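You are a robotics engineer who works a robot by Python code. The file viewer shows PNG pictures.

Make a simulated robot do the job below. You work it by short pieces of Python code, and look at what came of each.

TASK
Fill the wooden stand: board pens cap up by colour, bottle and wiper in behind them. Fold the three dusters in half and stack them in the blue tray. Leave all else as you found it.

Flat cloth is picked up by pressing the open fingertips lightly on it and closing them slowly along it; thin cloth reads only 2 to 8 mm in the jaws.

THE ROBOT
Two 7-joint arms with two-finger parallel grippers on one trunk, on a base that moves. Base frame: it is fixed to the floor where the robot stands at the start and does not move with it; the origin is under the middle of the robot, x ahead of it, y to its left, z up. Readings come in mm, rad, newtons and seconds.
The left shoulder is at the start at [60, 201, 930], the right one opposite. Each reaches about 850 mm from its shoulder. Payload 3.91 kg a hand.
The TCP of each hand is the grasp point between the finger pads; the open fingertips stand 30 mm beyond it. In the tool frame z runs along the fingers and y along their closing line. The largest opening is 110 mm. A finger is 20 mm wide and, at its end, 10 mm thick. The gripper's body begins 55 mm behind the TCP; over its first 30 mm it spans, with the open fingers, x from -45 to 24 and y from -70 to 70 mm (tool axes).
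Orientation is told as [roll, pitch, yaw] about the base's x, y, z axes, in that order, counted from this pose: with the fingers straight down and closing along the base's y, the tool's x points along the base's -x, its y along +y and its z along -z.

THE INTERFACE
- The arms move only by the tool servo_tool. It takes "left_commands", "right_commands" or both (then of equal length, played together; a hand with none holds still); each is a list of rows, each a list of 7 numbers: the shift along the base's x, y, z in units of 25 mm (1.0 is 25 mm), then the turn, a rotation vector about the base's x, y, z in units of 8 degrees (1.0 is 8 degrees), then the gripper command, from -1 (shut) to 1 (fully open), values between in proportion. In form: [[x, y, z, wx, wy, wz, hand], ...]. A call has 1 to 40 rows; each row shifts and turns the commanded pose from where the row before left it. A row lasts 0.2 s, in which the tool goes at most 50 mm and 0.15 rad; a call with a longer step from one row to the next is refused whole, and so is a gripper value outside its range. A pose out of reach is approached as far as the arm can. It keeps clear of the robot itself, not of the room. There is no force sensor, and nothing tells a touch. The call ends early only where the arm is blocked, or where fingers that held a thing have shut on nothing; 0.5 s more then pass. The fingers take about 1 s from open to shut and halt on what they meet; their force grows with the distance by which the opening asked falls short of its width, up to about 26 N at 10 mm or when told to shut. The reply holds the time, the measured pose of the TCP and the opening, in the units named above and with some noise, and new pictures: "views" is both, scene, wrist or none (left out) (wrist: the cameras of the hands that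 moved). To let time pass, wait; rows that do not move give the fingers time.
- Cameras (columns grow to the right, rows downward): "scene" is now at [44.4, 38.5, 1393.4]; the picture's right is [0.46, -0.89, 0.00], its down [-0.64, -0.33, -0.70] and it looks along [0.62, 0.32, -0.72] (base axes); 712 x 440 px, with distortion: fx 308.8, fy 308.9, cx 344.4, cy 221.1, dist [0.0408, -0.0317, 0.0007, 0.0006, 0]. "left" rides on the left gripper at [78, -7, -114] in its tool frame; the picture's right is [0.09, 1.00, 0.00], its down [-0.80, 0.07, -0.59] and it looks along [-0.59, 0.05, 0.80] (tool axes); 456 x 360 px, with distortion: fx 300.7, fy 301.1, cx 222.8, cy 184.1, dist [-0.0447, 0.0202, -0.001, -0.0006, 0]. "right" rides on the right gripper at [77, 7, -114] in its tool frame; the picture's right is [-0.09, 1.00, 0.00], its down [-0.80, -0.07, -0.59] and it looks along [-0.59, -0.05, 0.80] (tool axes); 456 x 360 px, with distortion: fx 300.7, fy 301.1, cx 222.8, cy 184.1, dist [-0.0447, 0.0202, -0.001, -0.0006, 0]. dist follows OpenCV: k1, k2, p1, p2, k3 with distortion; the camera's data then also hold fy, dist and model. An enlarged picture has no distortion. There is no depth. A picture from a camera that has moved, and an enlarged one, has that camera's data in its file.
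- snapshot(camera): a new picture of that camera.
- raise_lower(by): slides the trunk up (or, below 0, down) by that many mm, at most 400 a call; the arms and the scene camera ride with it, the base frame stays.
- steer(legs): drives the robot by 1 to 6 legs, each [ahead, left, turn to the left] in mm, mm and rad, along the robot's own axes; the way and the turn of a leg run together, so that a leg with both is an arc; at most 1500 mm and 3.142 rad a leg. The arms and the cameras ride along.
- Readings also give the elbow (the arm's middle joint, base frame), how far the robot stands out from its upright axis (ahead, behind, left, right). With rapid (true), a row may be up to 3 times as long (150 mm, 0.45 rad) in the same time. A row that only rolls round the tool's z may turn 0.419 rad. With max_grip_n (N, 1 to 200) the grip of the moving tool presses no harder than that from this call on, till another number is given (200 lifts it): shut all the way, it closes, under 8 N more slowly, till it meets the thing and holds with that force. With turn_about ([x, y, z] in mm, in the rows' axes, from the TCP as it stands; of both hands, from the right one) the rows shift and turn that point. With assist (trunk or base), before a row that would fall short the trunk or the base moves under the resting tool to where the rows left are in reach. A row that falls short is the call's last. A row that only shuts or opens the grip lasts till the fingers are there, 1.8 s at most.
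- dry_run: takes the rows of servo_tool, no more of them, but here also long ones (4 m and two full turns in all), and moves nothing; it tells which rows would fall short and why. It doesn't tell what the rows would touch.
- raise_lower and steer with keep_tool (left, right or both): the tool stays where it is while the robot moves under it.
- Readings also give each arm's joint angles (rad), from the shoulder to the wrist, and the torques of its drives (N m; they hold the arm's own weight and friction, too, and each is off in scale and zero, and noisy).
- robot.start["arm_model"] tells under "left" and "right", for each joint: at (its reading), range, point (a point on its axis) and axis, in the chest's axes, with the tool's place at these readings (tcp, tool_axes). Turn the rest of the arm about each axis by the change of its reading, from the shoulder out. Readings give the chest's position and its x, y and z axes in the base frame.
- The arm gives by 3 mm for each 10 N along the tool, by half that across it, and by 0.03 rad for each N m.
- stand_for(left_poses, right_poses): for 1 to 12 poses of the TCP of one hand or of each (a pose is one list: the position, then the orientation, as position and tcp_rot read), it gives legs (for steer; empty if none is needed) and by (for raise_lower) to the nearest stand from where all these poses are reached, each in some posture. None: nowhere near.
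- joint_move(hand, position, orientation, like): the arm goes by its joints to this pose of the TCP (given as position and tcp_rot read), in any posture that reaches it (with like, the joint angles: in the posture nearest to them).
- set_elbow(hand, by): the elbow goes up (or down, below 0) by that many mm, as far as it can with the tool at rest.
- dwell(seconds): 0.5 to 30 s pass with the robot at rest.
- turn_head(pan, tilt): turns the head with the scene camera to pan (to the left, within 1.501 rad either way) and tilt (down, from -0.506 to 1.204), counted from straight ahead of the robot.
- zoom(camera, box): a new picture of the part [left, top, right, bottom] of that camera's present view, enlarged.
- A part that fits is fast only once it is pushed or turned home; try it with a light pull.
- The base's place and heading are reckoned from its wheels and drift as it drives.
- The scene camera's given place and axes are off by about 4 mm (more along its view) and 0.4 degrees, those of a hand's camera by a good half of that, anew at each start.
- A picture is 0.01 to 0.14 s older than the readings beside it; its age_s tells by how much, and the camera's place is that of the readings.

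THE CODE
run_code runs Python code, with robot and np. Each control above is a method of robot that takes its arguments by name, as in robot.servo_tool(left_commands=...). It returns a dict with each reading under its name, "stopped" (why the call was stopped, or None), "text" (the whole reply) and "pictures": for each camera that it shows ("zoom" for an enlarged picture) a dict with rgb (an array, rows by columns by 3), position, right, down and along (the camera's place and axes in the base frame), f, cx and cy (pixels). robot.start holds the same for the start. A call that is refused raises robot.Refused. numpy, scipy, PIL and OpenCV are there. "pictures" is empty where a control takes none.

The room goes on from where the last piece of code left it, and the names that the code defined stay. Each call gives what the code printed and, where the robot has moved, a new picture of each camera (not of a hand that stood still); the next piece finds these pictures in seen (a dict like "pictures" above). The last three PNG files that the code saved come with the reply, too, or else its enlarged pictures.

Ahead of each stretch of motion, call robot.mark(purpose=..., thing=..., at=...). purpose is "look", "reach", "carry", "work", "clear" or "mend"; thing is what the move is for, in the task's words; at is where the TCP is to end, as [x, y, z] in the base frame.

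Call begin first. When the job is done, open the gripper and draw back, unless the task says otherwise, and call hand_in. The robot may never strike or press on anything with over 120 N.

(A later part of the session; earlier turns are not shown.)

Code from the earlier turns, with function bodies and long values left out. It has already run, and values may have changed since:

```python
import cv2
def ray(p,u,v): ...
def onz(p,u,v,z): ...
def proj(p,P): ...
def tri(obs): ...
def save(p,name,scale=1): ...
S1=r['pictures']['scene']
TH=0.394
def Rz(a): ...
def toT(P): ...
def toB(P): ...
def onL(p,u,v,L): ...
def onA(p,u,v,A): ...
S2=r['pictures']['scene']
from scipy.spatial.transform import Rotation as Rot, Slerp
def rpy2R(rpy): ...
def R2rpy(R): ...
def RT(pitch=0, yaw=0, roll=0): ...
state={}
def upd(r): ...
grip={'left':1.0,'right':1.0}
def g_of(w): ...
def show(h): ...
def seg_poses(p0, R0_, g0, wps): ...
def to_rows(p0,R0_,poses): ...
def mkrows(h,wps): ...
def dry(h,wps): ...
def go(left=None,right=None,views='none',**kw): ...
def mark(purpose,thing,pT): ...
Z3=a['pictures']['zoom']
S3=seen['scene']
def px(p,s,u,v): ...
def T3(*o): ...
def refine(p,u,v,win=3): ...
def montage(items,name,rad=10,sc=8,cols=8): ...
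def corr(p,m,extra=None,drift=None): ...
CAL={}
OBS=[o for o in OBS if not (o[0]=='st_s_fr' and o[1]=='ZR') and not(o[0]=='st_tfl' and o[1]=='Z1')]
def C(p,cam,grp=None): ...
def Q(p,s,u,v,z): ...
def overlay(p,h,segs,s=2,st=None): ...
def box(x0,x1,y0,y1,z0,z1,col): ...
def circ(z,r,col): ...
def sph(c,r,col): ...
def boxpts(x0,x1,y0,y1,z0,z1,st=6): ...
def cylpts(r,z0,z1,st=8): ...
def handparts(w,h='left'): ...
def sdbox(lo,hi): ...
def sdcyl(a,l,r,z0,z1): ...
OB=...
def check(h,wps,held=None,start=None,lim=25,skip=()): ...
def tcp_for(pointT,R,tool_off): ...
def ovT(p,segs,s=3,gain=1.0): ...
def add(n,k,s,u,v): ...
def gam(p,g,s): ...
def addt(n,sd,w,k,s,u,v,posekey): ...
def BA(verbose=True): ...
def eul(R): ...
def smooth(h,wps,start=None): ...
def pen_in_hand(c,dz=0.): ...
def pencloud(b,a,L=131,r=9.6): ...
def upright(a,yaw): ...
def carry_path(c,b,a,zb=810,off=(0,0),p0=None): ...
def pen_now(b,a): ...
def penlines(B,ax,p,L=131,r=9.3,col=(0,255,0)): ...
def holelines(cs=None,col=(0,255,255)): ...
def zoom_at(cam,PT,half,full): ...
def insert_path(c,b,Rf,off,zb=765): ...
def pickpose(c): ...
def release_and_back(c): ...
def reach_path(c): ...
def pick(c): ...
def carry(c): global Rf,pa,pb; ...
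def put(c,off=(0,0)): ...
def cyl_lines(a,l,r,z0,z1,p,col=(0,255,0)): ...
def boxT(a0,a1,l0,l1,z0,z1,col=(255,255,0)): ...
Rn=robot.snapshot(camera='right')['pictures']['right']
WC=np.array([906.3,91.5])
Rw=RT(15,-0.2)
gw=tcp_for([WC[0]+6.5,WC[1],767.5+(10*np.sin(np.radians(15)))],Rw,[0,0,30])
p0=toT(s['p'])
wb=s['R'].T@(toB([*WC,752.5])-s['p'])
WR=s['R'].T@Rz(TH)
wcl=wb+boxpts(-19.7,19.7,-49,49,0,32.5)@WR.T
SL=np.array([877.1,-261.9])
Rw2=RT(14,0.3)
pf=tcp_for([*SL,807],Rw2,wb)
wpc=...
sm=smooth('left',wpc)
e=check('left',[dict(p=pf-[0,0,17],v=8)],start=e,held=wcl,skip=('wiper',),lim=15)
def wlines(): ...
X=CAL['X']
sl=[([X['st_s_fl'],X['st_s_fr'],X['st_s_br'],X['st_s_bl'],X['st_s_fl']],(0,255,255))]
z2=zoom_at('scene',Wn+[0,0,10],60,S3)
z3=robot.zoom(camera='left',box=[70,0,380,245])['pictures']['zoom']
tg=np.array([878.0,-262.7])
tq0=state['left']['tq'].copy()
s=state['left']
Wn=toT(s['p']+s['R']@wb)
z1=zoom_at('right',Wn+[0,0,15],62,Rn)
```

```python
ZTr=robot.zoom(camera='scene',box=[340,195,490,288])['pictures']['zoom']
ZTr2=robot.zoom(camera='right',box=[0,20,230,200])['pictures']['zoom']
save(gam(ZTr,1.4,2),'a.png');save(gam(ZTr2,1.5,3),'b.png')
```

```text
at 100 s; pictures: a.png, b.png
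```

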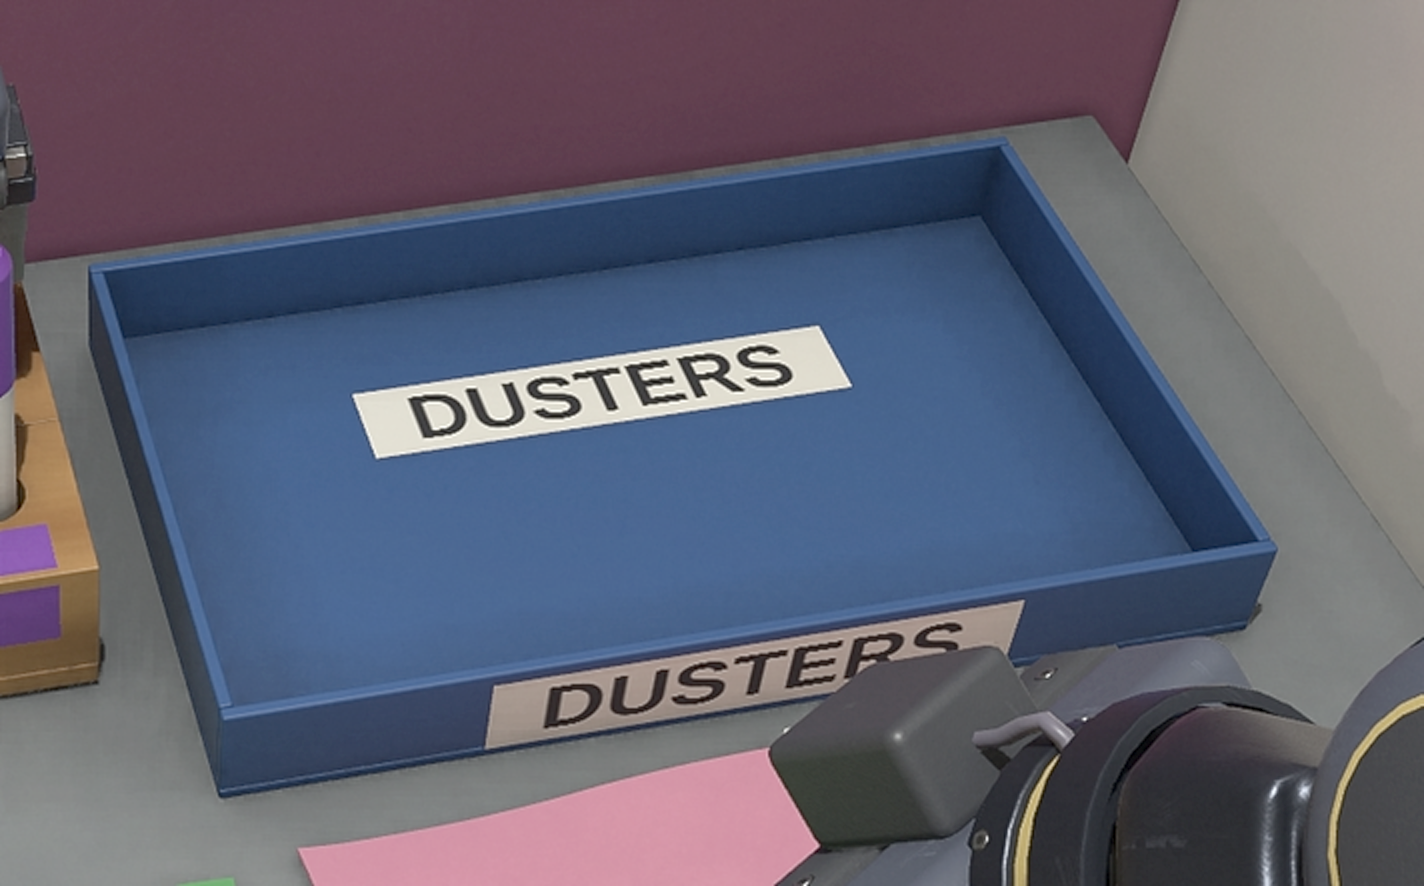

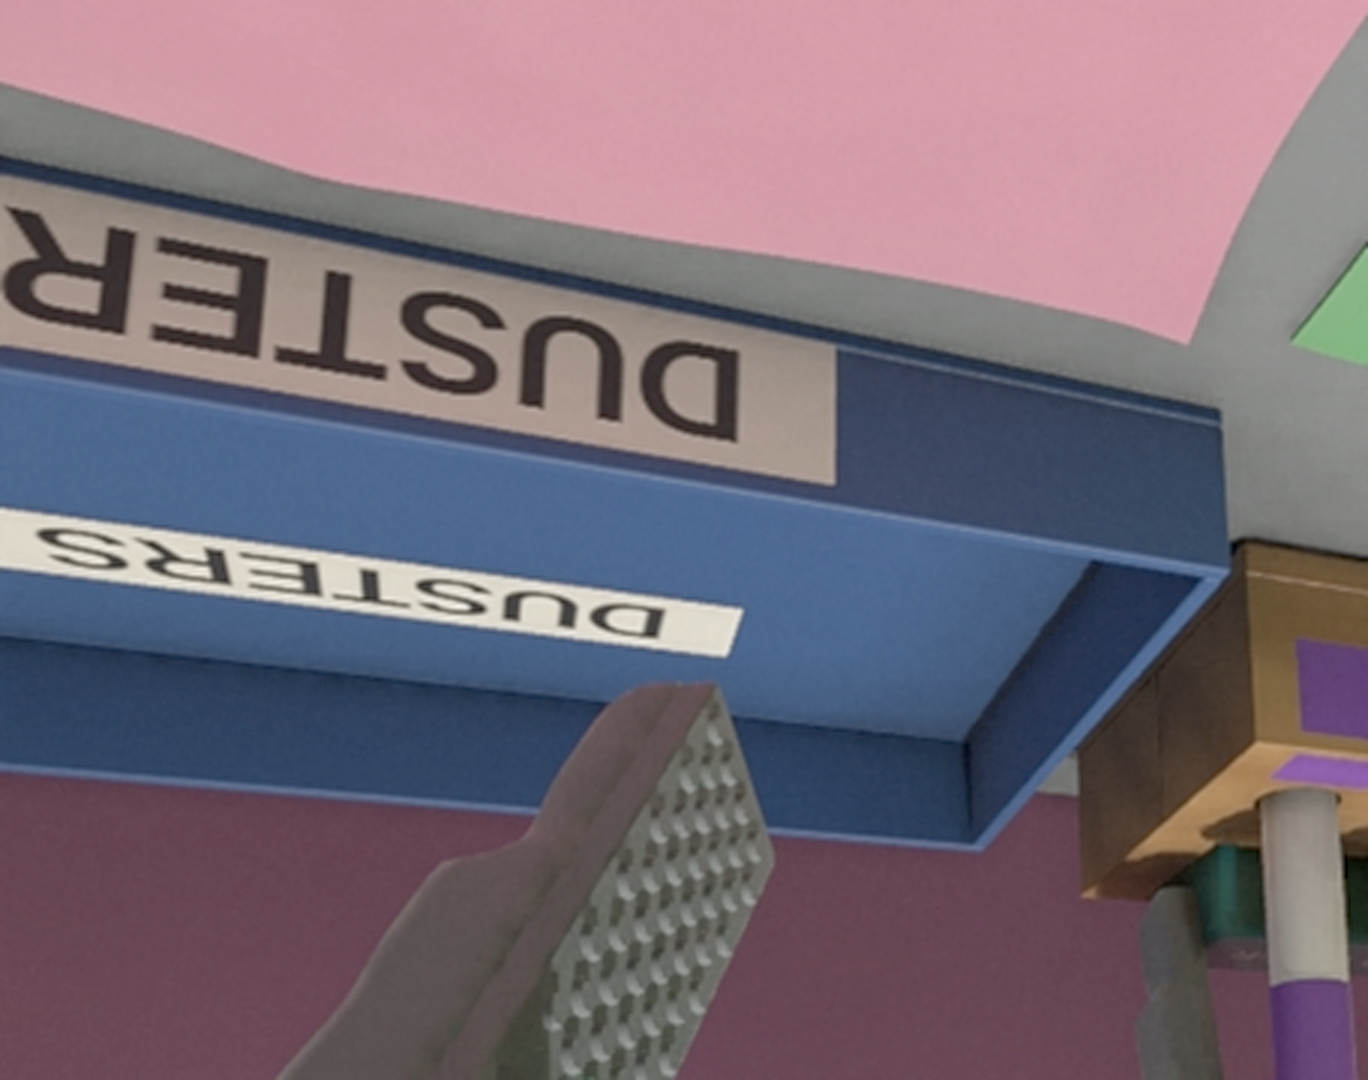

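```python
cT=C(ZTr,'scene','S3');cT2=C(ZTr2,'right','R3')
for n,a,b in[('rim FL',(218,717),(1227,569)),('bottom FL',(221,797),(1220,409)),('rim BL',(89,267),(985,851)),('label BL',(353,394),(728,657)),('label FL',(376,458),(744,608))]:
    print(n,*T3(px(cT,2,*a),px(cT2,3,*b)))
for n,uv in dict(FRo=(1277,548),BRo=(1005,138),FLi=(231,705),FRi=(1260,540),BRi=(999,146),BLi=(104,274)).items(): print(n,Q(cT,2,*uv,784))
print('floor BR',Q(cT,2,980,214,754.5))
def topdown(p,z,a0=440,a1=980,l0=-740,l1=200,s=1.5,grid=True):
    A,L=np.meshgrid(np.arange(a1,a0,-1/s),np.arange(l1,l0,-1/s),indexing='ij')
    P=(Rz(TH)@np.array([A.ravel(),L.ravel(),np.full(A.size,z)])).T-p['position']
    x,y,zz=P@p['right'],P@p['down'],P@p['along'];x=x/zz;y=y/zz
    if p.get('dist') is not None:
        k1,k2,p1,p2,k3=p['dist'];r2=x*x+y*y;c=1+k1*r2+k2*r2*r2
        x,y=x*c+2*p1*x*y+p2*(r2+2*x*x),y*c+p1*(r2+2*y*y)+2*p2*x*y
    im=cv2.remap(p['rgb'],(p['f']*x+p['cx']).reshape(A.shape).astype(np.float32),(p.get('fy',p['f'])*y+p['cy']).reshape(A.shape).astype(np.float32),cv2.INTER_CUBIC)
    if grid:
        im=im.copy()
        for a in range(int(np.ceil(a0/50)*50),int(a1),50):
            yy=int((a1-a)*s);im[yy,::4]=255;cv2.putText(im,str(a),(2,yy-2),0,0.4,(255,255,255),1)
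        for l in range(int(np.ceil(l0/50)*50),int(l1),50):
            xx=int((l1-l)*s);im[::4,xx]=255;cv2.putText(im,str(l),(xx+2,12),0,0.4,(255,255,255),1)
    return im
save(topdown(C(S3,'scene','S3'),752),'a.png');save(topdown(C(S2,'scene','S3'),752),'b.png')
```

```text
rim FL [ 748.9 -355.7  782.4] [0.5, 0.5]
bottom FL [ 746.8 -356.7  750. ] [0.2, 0.2]
rim BL [ 920.4 -354.9  785.9] [0.0, 0.0]
label BL [ 881.1 -428.8  755.5] [0.1, 0.1]
label FL [ 855.  -429.   754.5] [0.1, 0.1]
FRo [ 747.8 -652.6  784. ]
BRo [ 923.7 -651.7  784. ]
FLi [ 750.4 -359.2  784. ]
FRi [ 751.4 -649.4  784. ]
BRi [ 920.4 -648.2  784. ]
BLi [ 918.4 -359.2  784. ]
floor BR [ 920.9 -648.4  754.5]
at 100 s; pictures: a.png, b.png
```

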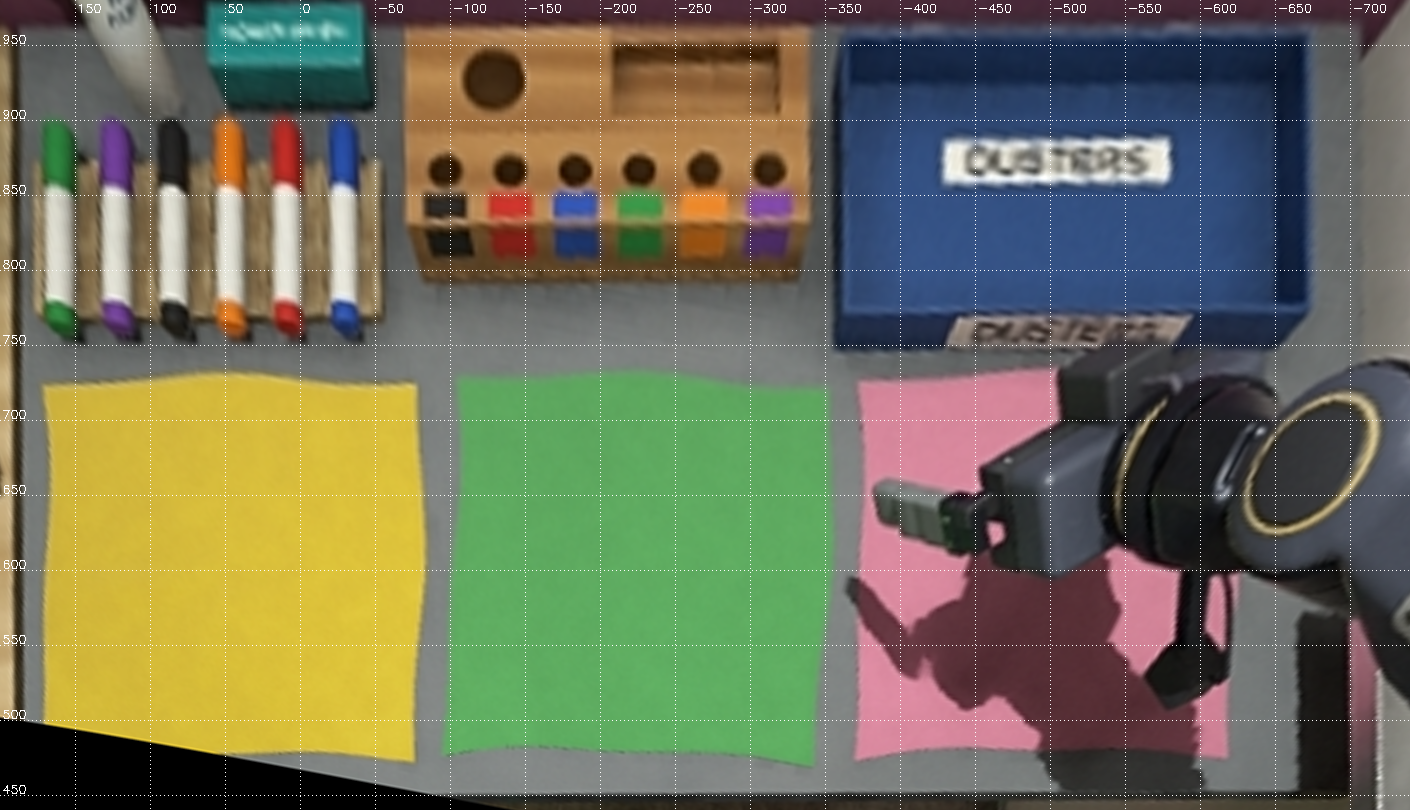

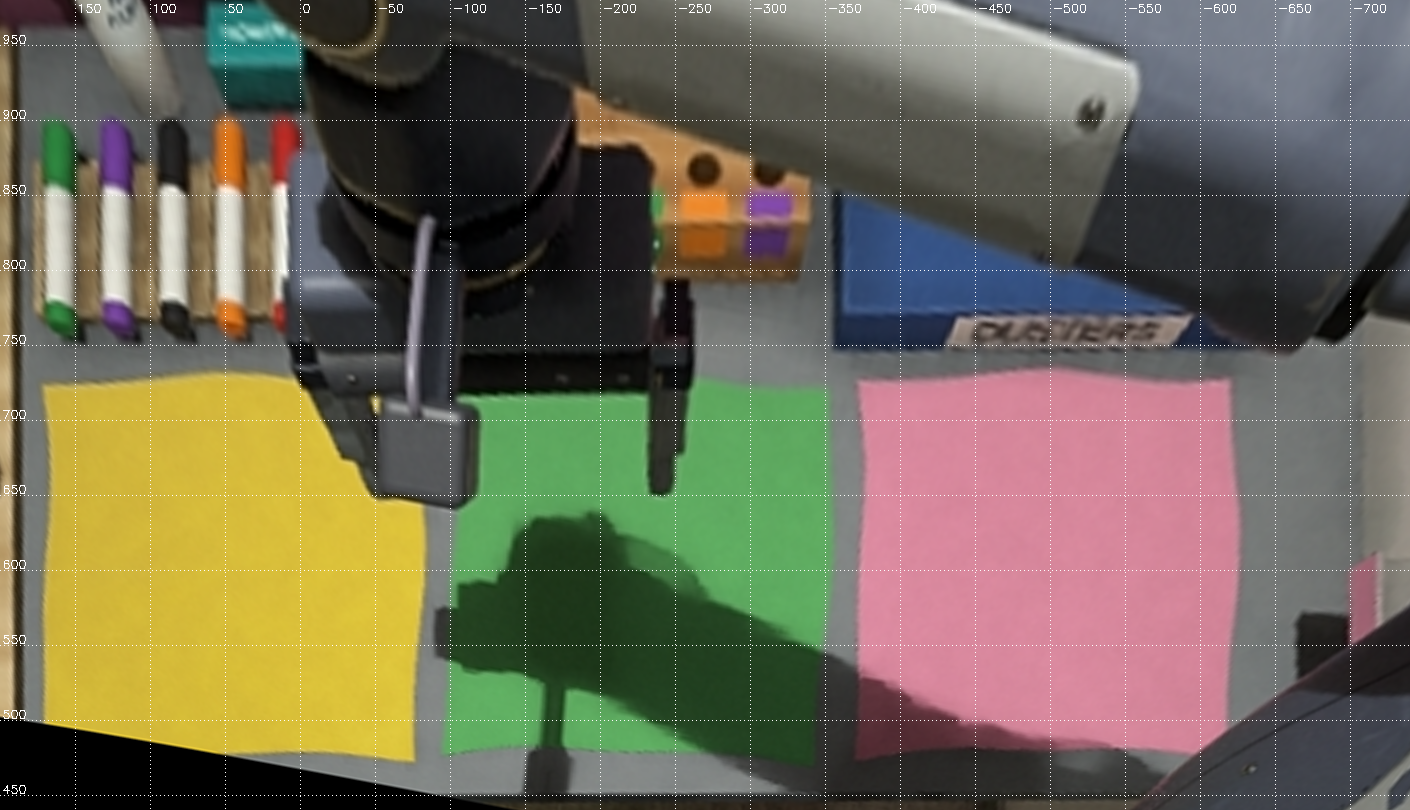

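```python
cS1=corr(S1,CAL['m']['scene'],CAL['g']['S1'],CAL['d']);cZ3=C(Z3,'scene','S3')
for L in(-670,-655,-640): print(L,onL(cS1,527,253,L),onL(cZ3,297,182,L),onL(cZ3,355,258,L))
print('wall corner',onA(*px(cT,2,1130,160),970),onA(*px(cT,2,1178,0),970),'table edge',Q(cT,2,1092,116,751),Q(cT,2,1424,590,751))
OB.pop('wiper');OB.pop('tray')
OB.update(rwall=sdbox([-900,-900,0],[1000,-712,2000]),ledge=sdbox([-500,-715,820],[565,-645,860]),wiper=sdbox([858,-313,780],[898,-212,822]),
 trayF=sdbox([747,-653,750],[751,-355,784]),trayB=sdbox([920,-653,750],[924,-355,785]),trayL=sdbox([747,-359,750],[924,-355,784]),trayR=sdbox([747,-653,750],[924,-649,784]),trayfloor=sdbox([747,-653,750],[924,-355,754.5]))
def pair(c,psi,d,lean,z=None):
    # c: centre of the fingertips' line (T); psi: turn of that line; d: half span
    u=np.array([-np.sin(np.radians(psi)),np.cos(np.radians(psi)),0]);R=RT(0,-90+psi,lean)
    return {h:dict(p=tcp_for(np.array(c,float)+s*d*u+[0,0,DZ[h]],R,[0,0,30]),R=R) for h,s in(('left',1),('right',-1))}
DZ={'left':0.,'right':0.}
DUST={'green':([598.9,-226.5],-1.7,106),'pink':([600.6,-497],0.2,104),'yellow':([597.5,44],0.2,106)}
for h in('left','right'):
    wps=[]
    for c,psi,d,lean in[([598.9,-226.5,850],-1.7,106,0),([598.9,-226.5,752],-1.7,106,0),([620,-260,915],0,106,10),([760,-504,920],0,106,30),([905,-504,885],0,106,40),([802,-504,762],0,106,30),([600.6,-497,752],0,104,0),([597.5,44,752],0,106,0)]:
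        wps.append(dict(pair(c,psi,d,lean)[h],n=1))
    if h=='left': wps=[dict(p=[870,-262,930],n=1)]+wps
    try: dry(h,wps)
    except Exception as ex: print(h,ex)
```

```text
-670 [ 225.  -670.   826.6] [ 577.4 -670.   816.7] [ 534.9 -670.   819.1]
-655 [ 220.7 -655.   840.1] [ 567.3 -655.   836.4] [ 526.3 -655.   838.7]
-640 [ 216.4 -640.   853.6] [ 557.3 -640.   856.1] [ 517.7 -640.   858.3]
wall corner [ 970.  -732.2  721.2] [ 970.  -731.3  791.4] table edge [ 963.1 -707.6  751. ] [ 750.1 -708.4  751. ]
left hand would fall short: row 8 (row 8: the arm would meet the other arm; short by 35.0 mm and 0.105 rad; another posture of the arm reaches the last pose; with assist the robot looks for a place from which the rows are in reach)
right hand would fall short: row 8 (row 8: the arm would meet the other arm; short by 81.0 mm and 0.0 rad; the last pose is in reach with the trunk moved by 50.0 mm; with assist the robot looks for a place from which the rows are in reach)
at 100 s; pictures: scene
```

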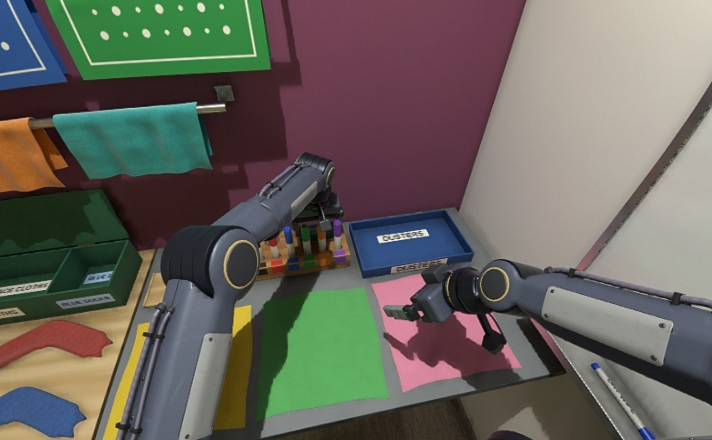

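```python
OB.update(rwall=sdbox([-900,-900,0],[1000,-728,2000]),ledge=sdbox([-500,-731,820],[565,-645,852]))
seq=[([598.9,-226.5,850],-1.7,106,0),([598.9,-226.5,752],-1.7,106,0),([620,-260,915],0,106,10),([760,-504,920],0,106,30),([905,-504,885],0,106,40),([802,-504,762],0,106,30),([700,-504,850],0,106,15),([600.6,-497,752],0,104,0),([600.6,-497,915],0,104,0),([597.5,44,850],0,106,0),([597.5,44,752],0,106,0),([597.5,44,915],0,106,0),([640,-300,915],0,106,10)]
cm={}
for h in('left','right'):
    wps=[dict(p=[870,-262,930],n=1) if h=='left' else dict(n=1)]+[dict(pair(*q)[h],n=1) for q in seq]
    cm[h+'_commands']=mkrows(h,wps)
for n in(9,14):
    try: print(robot.dry_run(**{k:v[:n] for k,v in cm.items()})['text'])
    except Exception as ex: print(ex)
```

```text
every row is in reach
every row is in reach
at 100 s; pictures: scene
```

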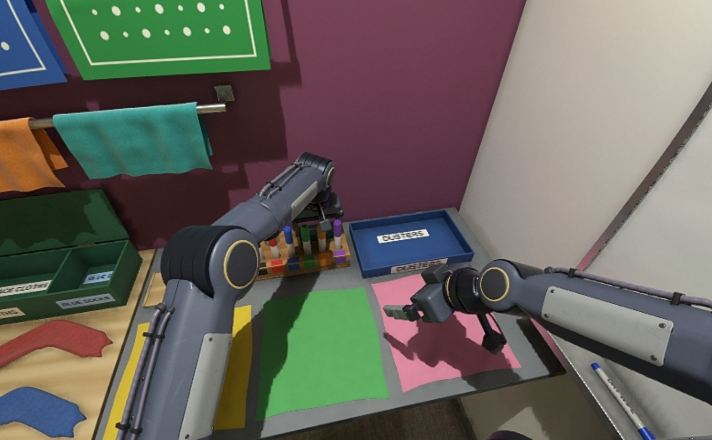

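```python
def stretch(h,sm,n,start=None):
    s=start or dict(p=state[h]['p'],R=state[h]['R'],g=grip[h])
    P=np.array([toT(s['p'])]+[w['p'] for w in sm]);Rs=Rot.from_matrix([s['R']]+[w['R'] for w in sm]);G=[s['g']]+[w['g'] for w in sm]
    t=np.arange(len(P));tk=np.linspace(0,t[-1],n+1)[1:];sl=Slerp(t,Rs)(tk).as_matrix()
    return [dict(p=np.array([np.interp(x,t,P[:,i]) for i in range(3)]),R=R,g=G[min(len(G)-1,int(np.ceil(x-1e-9)))],n=1) for x,R in zip(tk,sl)]
def both(wl,wr):
    a,b=smooth('left',wl),smooth('right',wr);n=max(len(a),len(b));return stretch('left',a,n),stretch('right',b,n)
def handgap(a,b):
    best=1e9
    from scipy.spatial import cKDTree
    for x,y in zip(a,b):
        Pl=np.vstack(list(handparts(60,'left').values()))@x['R'].T+toB(x['p']);Pr=np.vstack(list(handparts(60,'right').values()))@y['R'].T+toB(y['p'])
        best=min(best,cKDTree(Pl).query(Pr)[0].min())
    return round(float(best),1)
p0=toT(state['left']['p'])
wpa=[dict(g=1,n=1),dict(p=p0+[1,0,12],n=1),dict(p=p0+[1,0,45],n=1)]
check('left',wpa,lim=12)
mark('clear','wiper',p0+[1,0,45]);rr=go(left=wpa)
c,psi,d=DUST['green'];hv=pair([*c,772],psi,d,0)
OPEN=42
wl=[dict(p=[866,-258,938],R=RT(16,0),g=1),dict(p=[760,-200,945],R=RT(10,-30),g=g_of(OPEN)),dict(p=hv['left']['p']+[8,-4,45],R=RT(0,-88)),dict(hv['left'],v=20)]
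wr=[dict(p=hv['right']['p']+[-5,-25,60],R=RT(6,-70),g=g_of(OPEN)),dict(hv['right'],v=20)]
a,b=both(wl,wr);check('left',a);check('right',b);print(handgap(a,b))
print(robot.dry_run(left_commands=mkrows('left',a),right_commands=mkrows('right',b))['text'])
z1=zoom_at('right',Wn+[0,0,15],62,Rn);save(gam(z1,1.4,2),'a.png')
```

```text
3 rows; {'tips/stand': (6.1, 1), 'tips/wiper': (3.9, 1), 'body/pen_purple': (7.2, 1), 'body/pen_orange': (6.9, 1), 'body/pen_green': (6.7, 1), 'body/pen_blue': (8.2, 1)}
left T [ 878.4 -262.6  881.6] roll,pitch,yaw [ 0.1 13.9  0.7] w 110.1 elbowT [ 555.5 -109.6 1101. ] q [-0.51, 1.19, -0.05, 0.61, -0.39, 1.3, 0.55]
16 rows; {'tips/pen_orange': (16.8, 3), 'tips/pen_green': (18.1, 3), 'tips/pen_blue': (20.0, 4), 'tips/table': (19.5, 16)}
16 rows; {'tips/table': (19.5, 16)}
66.5
every row is in reach
at 102 s; pictures: scene, left, a.png
```

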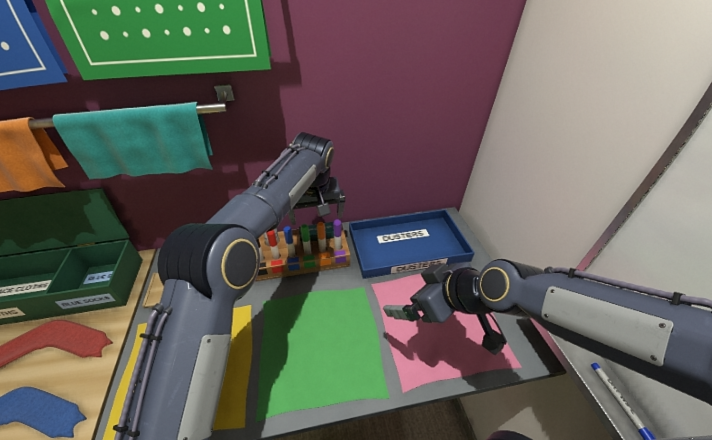

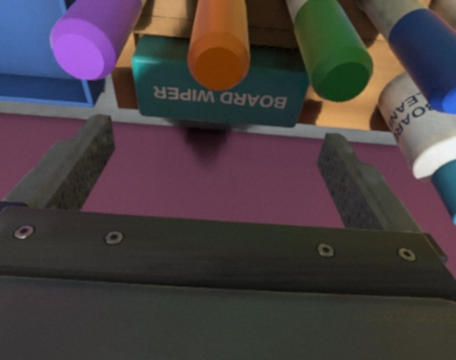

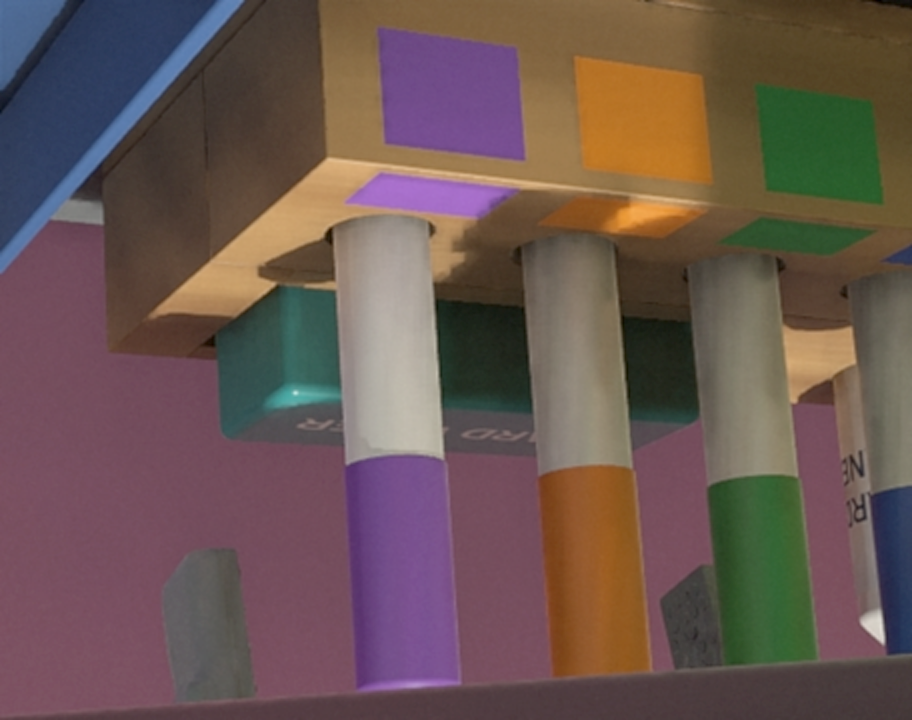

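```python
mark('reach','green duster',hv['left']['p']-[0,0,20])
rr=go(left=a,right=b,max_grip_n=200)
print(state['left']['tq'],state['right']['tq'],rr['stands out'])
Sn=robot.snapshot(camera='scene')['pictures']['scene'];save(topdown(C(Sn,'scene','S3'),752),'a.png')
```

```text
left T [ 602.3 -120.4  802.2] roll,pitch,yaw [ -0.3   0.1 -91.7] w 42.6 elbowT [ 450.4   59.7 1213. ] q [-0.18, 0.54, 0.26, 2.02, -0.61, 0.85, -0.73]
right T [ 595.4 -331.6  803.1] roll,pitch,yaw [ -0.2  -0.4 -91.7] w 42.6 elbowT [ 439.1 -504.2 1218. ] q [-0.09, 0.47, 0.27, 2.09, -0.62, 0.83, 2.43]
[-4.3 -8.   2.5 -3.5 -0.  -0.1  0.1] [ -3.5 -10.2   2.   -4.    0.    0.    0. ] [440.0, 290.0, 340.0, 360.0]
at 106 s; pictures: scene, right, left, a.png
```

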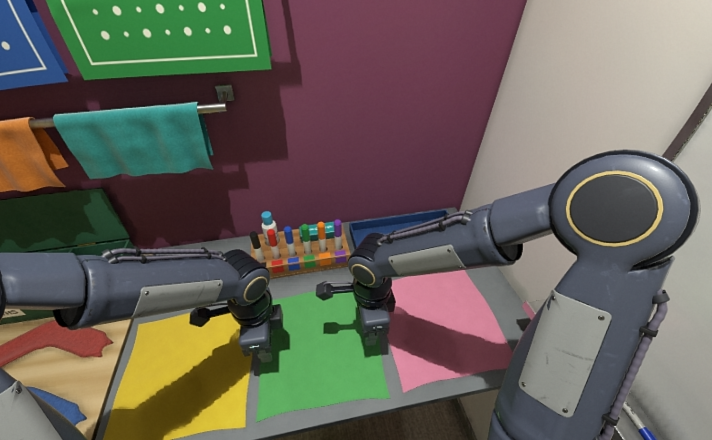

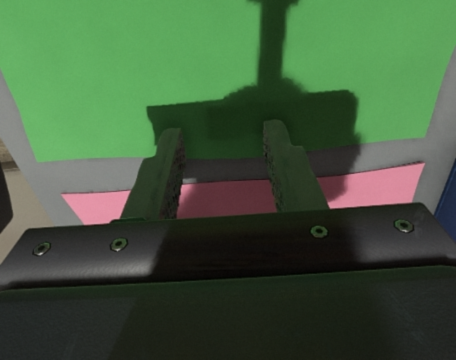

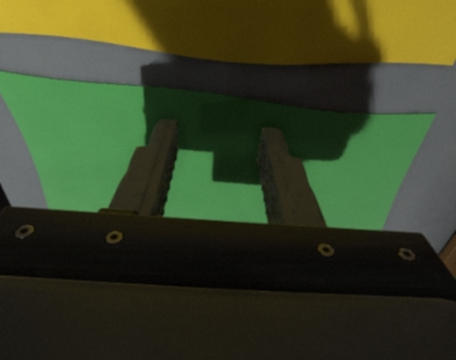

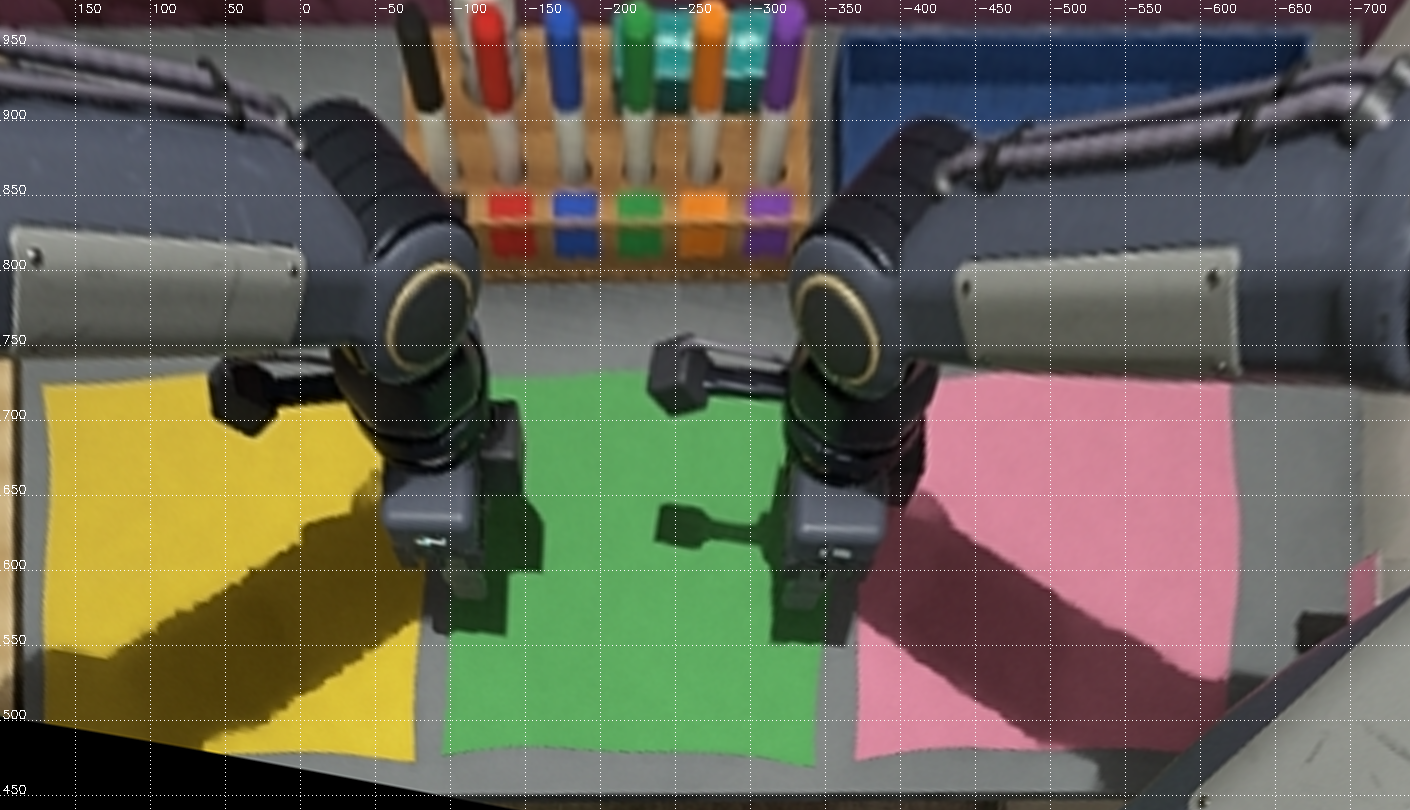

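```python
Ln=seen['left'];Rn2=seen['right']
pts={'gFL':(Ln,'left',436,113),'gNR':(Rn2,'right',37,162),'gFR':(Rn2,'right',424,138),'pNL':(Rn2,'right',62,194),'pFL':(Rn2,'right',426,163)}
it=[]
for n,(p,cam,u,v) in pts.items():
    u,v=refine(p,u,v);it.append((n,p,u,v));c_=C(p,cam)
    so=[(CAL['cv'][k],uu,vv) for m,k,uu,vv in OBS if m==n and k=='S3']
    print(n,CAL['X'][n],Q(c_,1,u,v,752),T3((c_,u,v),*so))
montage(it,'a.png')
```

```text
gFL [ 727.6 -105.1  751.4] [ 726.3 -105.7  752. ] (array([ 726.4, -105.3,  753.1]), [0.8, 0.8])
gNR [ 469.7 -341.5  751.5] [ 468.9 -343.8  752. ] (array([ 469.5, -342.5,  752.9]), [0.8, 0.8])
gFR [ 720.9 -353.3  750.7] [ 718.9 -353.6  752. ] (array([ 716.1, -350.9,  756.9]), [0.5, 0.5])
pNL [ 473.5 -370.3  752.1] [ 473.1 -371.5  752. ] (array([ 473.4, -370.5,  752.5]), [0.6, 0.6])
pFL [ 726.5 -372.4  752. ] [ 724.6 -373.4  752. ] (array([ 724.3, -372.3,  753.9]), [0.8, 0.8])
at 106 s; pictures: a.png
```

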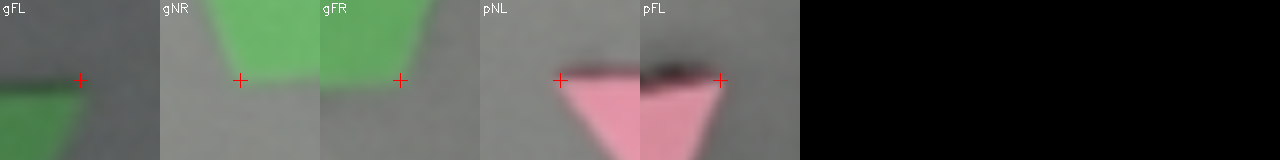

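```python
def tipz(h): s=state[h];return toT(s['p']+30*s['R'][:,2])
tq={h:state[h]['tq'].copy() for h in('left','right')}
c=[598.5,-226.7]
w1=pair([*c,757],psi,d,0);w2=pair([*c,751.5],psi,d,0)
rr=go(left=[dict(w1['left'],n=1),dict(w2['left'],n=2)],right=[dict(w1['right'],n=1),dict(w2['right'],n=2)])
for h in('left','right'): print(h,tipz(h),state[h]['tq']-tq[h])
```

```text
left T [ 601.4 -120.5  782. ] roll,pitch,yaw [  0.2   0.1 -92.2] w 42.6 elbowT [ 462.4   54.7 1207. ] q [-0.19, 0.58, 0.23, 2.04, -0.66, 0.79, -0.7]
right T [ 595.  -332.7  781.9] roll,pitch,yaw [  0.1   0.2 -91.7] w 42.6 elbowT [ 453.9 -497.3 1212. ] q [-0.1, 0.52, 0.23, 2.11, -0.68, 0.77, 2.48]
left [ 601.5 -120.6  752. ] [-0.9 -0.6 -0.   0.2  0.2  0.  -0.1]
right [ 595.  -332.8  751.9] [ 0.6 -0.1 -0.3 -0.1  0.   0.  -0. ]
at 107 s; pictures: scene, right, left
```

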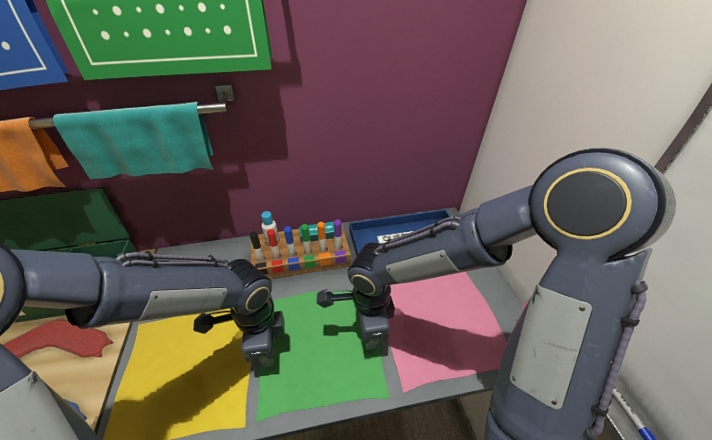

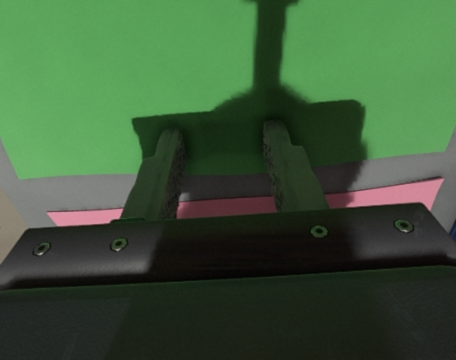

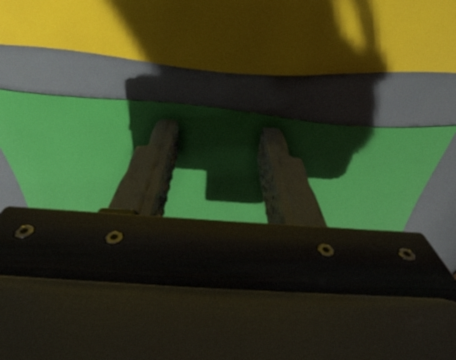

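```python
tq={h:state[h]['tq'].copy() for h in('left','right')}
w2=pair([*c,749.4],psi,d,0)
rr=go(left=[dict(w2['left'],n=1)],right=[dict(w2['right'],n=1)])
for h in('left','right'): print(h,tipz(h),state[h]['tq']-tq[h])
```

```text
left T [ 601.6 -120.8  781.6] roll,pitch,yaw [  0.1  -0.3 -91.8] w 42.3 elbowT [ 463.9   53.  1207. ] q [-0.19, 0.59, 0.23, 2.03, -0.66, 0.79, -0.69]
right T [ 595.6 -332.5  781.6] roll,pitch,yaw [ -0.1   0.3 -91.7] w 40.5 elbowT [ 455.2 -496.8 1211. ] q [-0.1, 0.52, 0.23, 2.1, -0.68, 0.77, 2.47]
left [ 601.7 -120.7  751.6] [ 1.4  2.  -1.   0.7 -0.1 -0.5  0.1]
right [ 595.5 -332.7  751.6] [-0.5  2.  -0.7  1.5 -0.  -0.4  0.1]
at 108 s; pictures: scene
```

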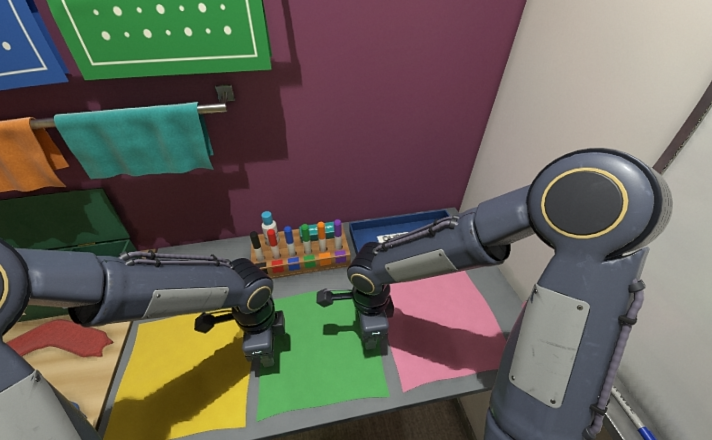

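```python
def pinch():
    ws=[36,30,24,18,12,6,0,0]
    rows=[[0,0,0,0,0,0,g_of(w)] for w in ws]
    rr=robot.servo_tool(left_commands=rows,right_commands=rows,views='both');upd(rr);grip.update(left=-1.,right=-1.)
    print(rr['stopped']);[print(h,tipz(h),state[h]['w'],state[h]['tq']) for h in('left','right')]
    return rr
mark('work','green duster',hv['left']['p']+[20,0,140])
rr=pinch()
z1=robot.zoom(camera='left',box=[120,60,320,218])['pictures']['zoom'];z2=robot.zoom(camera='right',box=[120,60,320,218])['pictures']['zoom']
save(np.hstack([gam(z1,1.8,1.5),gam(z2,1.6,1.5)]),'a.png')
z3=robot.zoom(camera='scene',box=[220,275,420,430])['pictures']['zoom'];save(gam(z3,1.3,2),'b.png')
```

```text
stopped in row 1 (right hand): the held thing left the tool; the commanded pose is now the measured one
left [ 602.3 -120.8  752. ] 36.3 [-5.5 -8.   2.  -3.   0.1  0.   0.1]
right [ 595.6 -332.6  751.9] 34.8 [-3.5 -9.3  1.6 -3.3 -0.  -0.1  0.1]
at 110 s; pictures: scene, right, left, a.png, b.png
```

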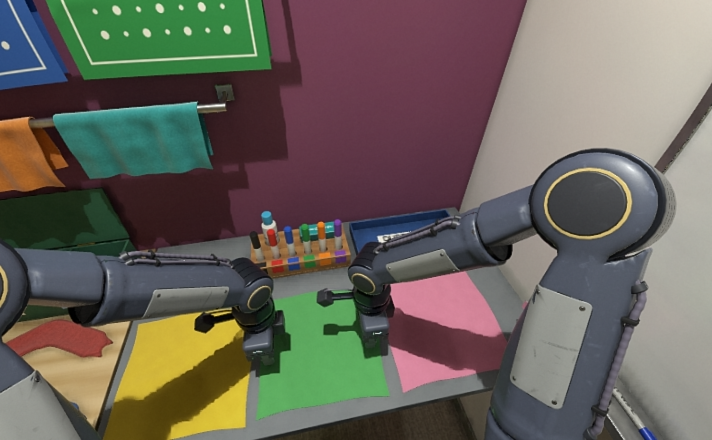

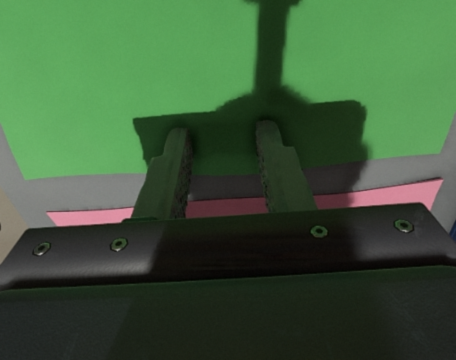

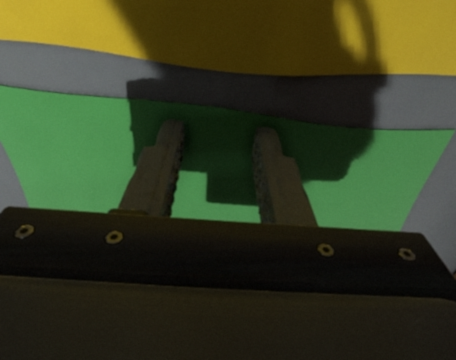

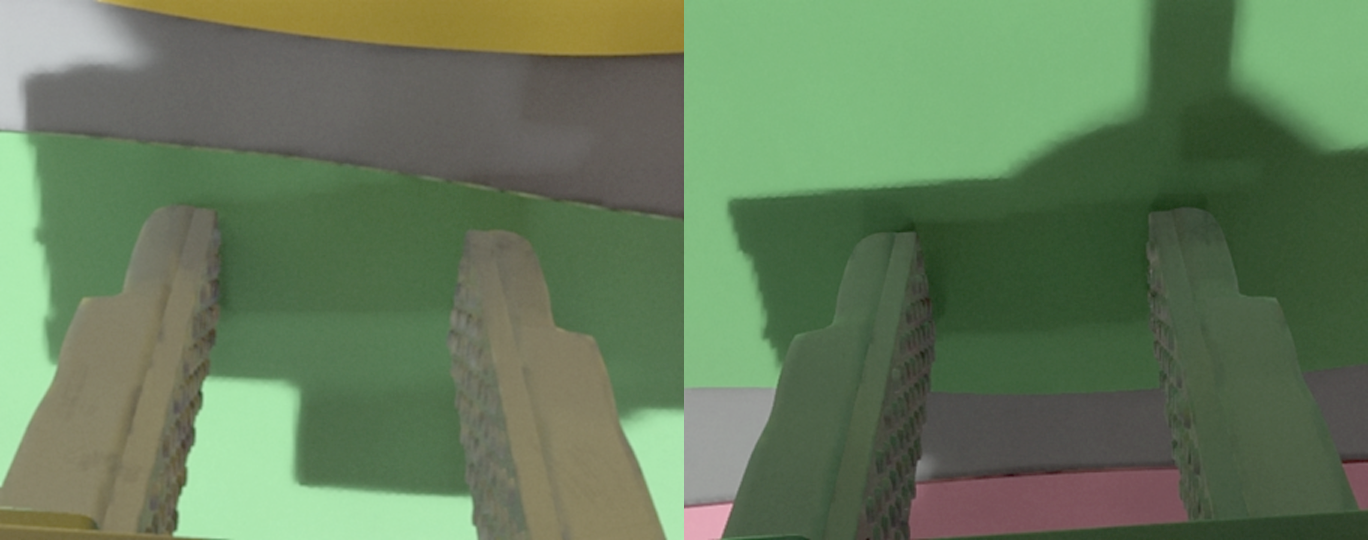

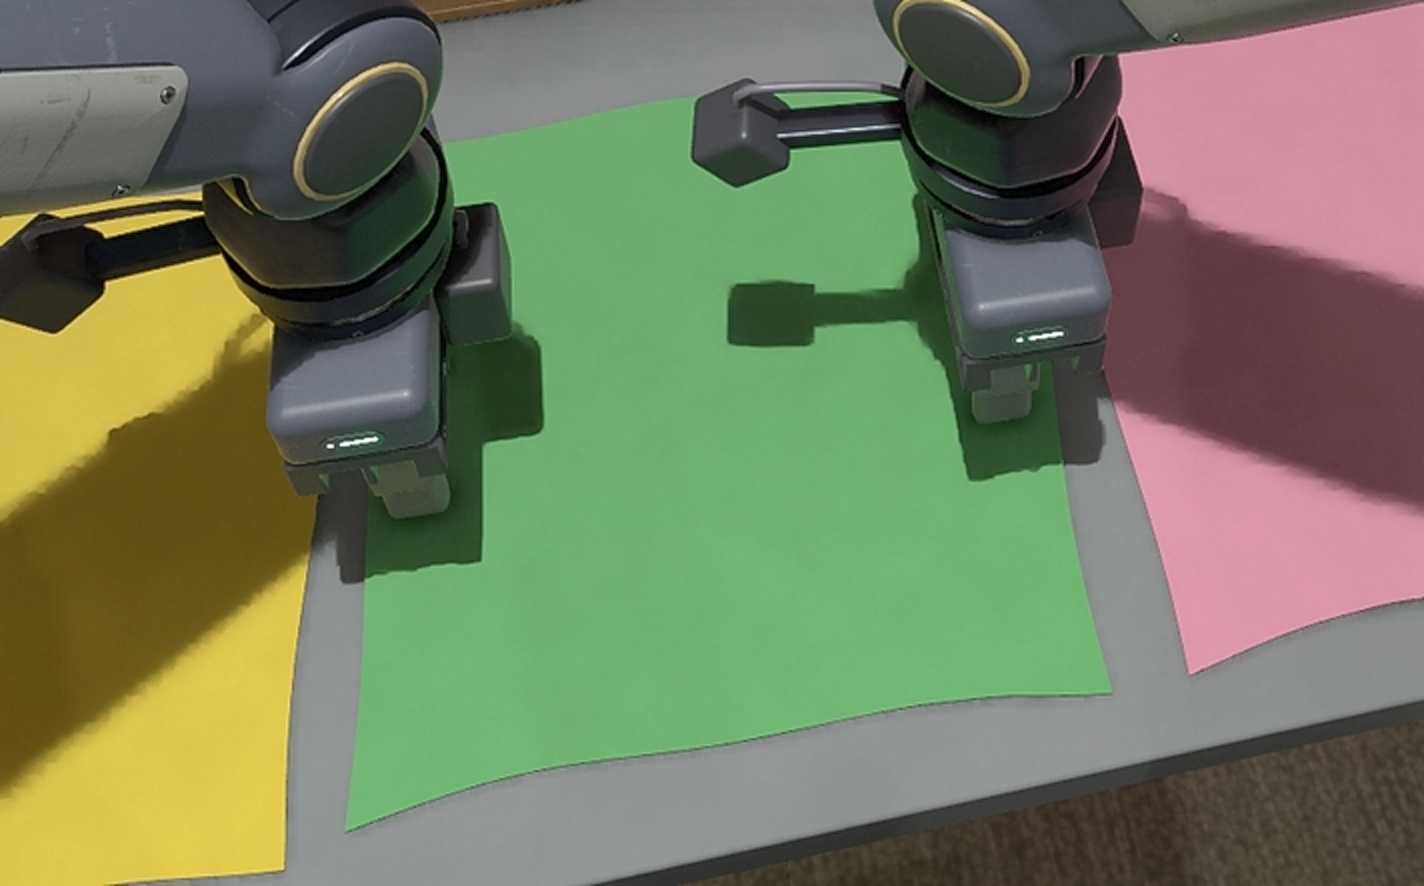

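```python
def pinch(dz=0.,w0=None):
    w0=w0 or min(state['left']['w'],state['right']['w'])
    rows=[]
    if dz: rows+=[[0,0,dz/25.,0,0,0,g_of(w0)],[0,0,-0.002,0,0,0,g_of(w0)]]
    for w in list(np.arange(w0-7,0,-6))+[0,0,0]: rows.append([0,0,-0.002,0,0,0,g_of(w)])
    rr=robot.servo_tool(left_commands=rows,right_commands=rows,views='both');upd(rr);grip.update(left=rows[-1][6],right=rows[-1][6])
    print(rr['stopped']);[print(h,tipz(h),state[h]['w'],state[h]['tq']) for h in('left','right')]
    return rr
def looks():
    z1=robot.zoom(camera='left',box=[120,60,320,218])['pictures']['zoom'];z2=robot.zoom(camera='right',box=[120,60,320,218])['pictures']['zoom']
    save(np.hstack([gam(z1,1.8,1.5),gam(z2,1.6,1.5)]),'a.png')
rr=pinch(-2.2,36)
looks()
z3=robot.zoom(camera='scene',box=[220,275,420,430])['pictures']['zoom'];save(gam(z3,1.3,2),'b.png')
```

```text
None
left [ 602.8 -121.5  751.6] 2.7 [-4.1 -6.1  1.6 -1.7  0.3 -0.2  0. ]
right [ 595.4 -332.2  751.6] 2.7 [-3.1 -7.6  1.3 -2.6  0.1 -0.2  0.1]
at 118 s; pictures: scene, right, left, a.png, b.png
```

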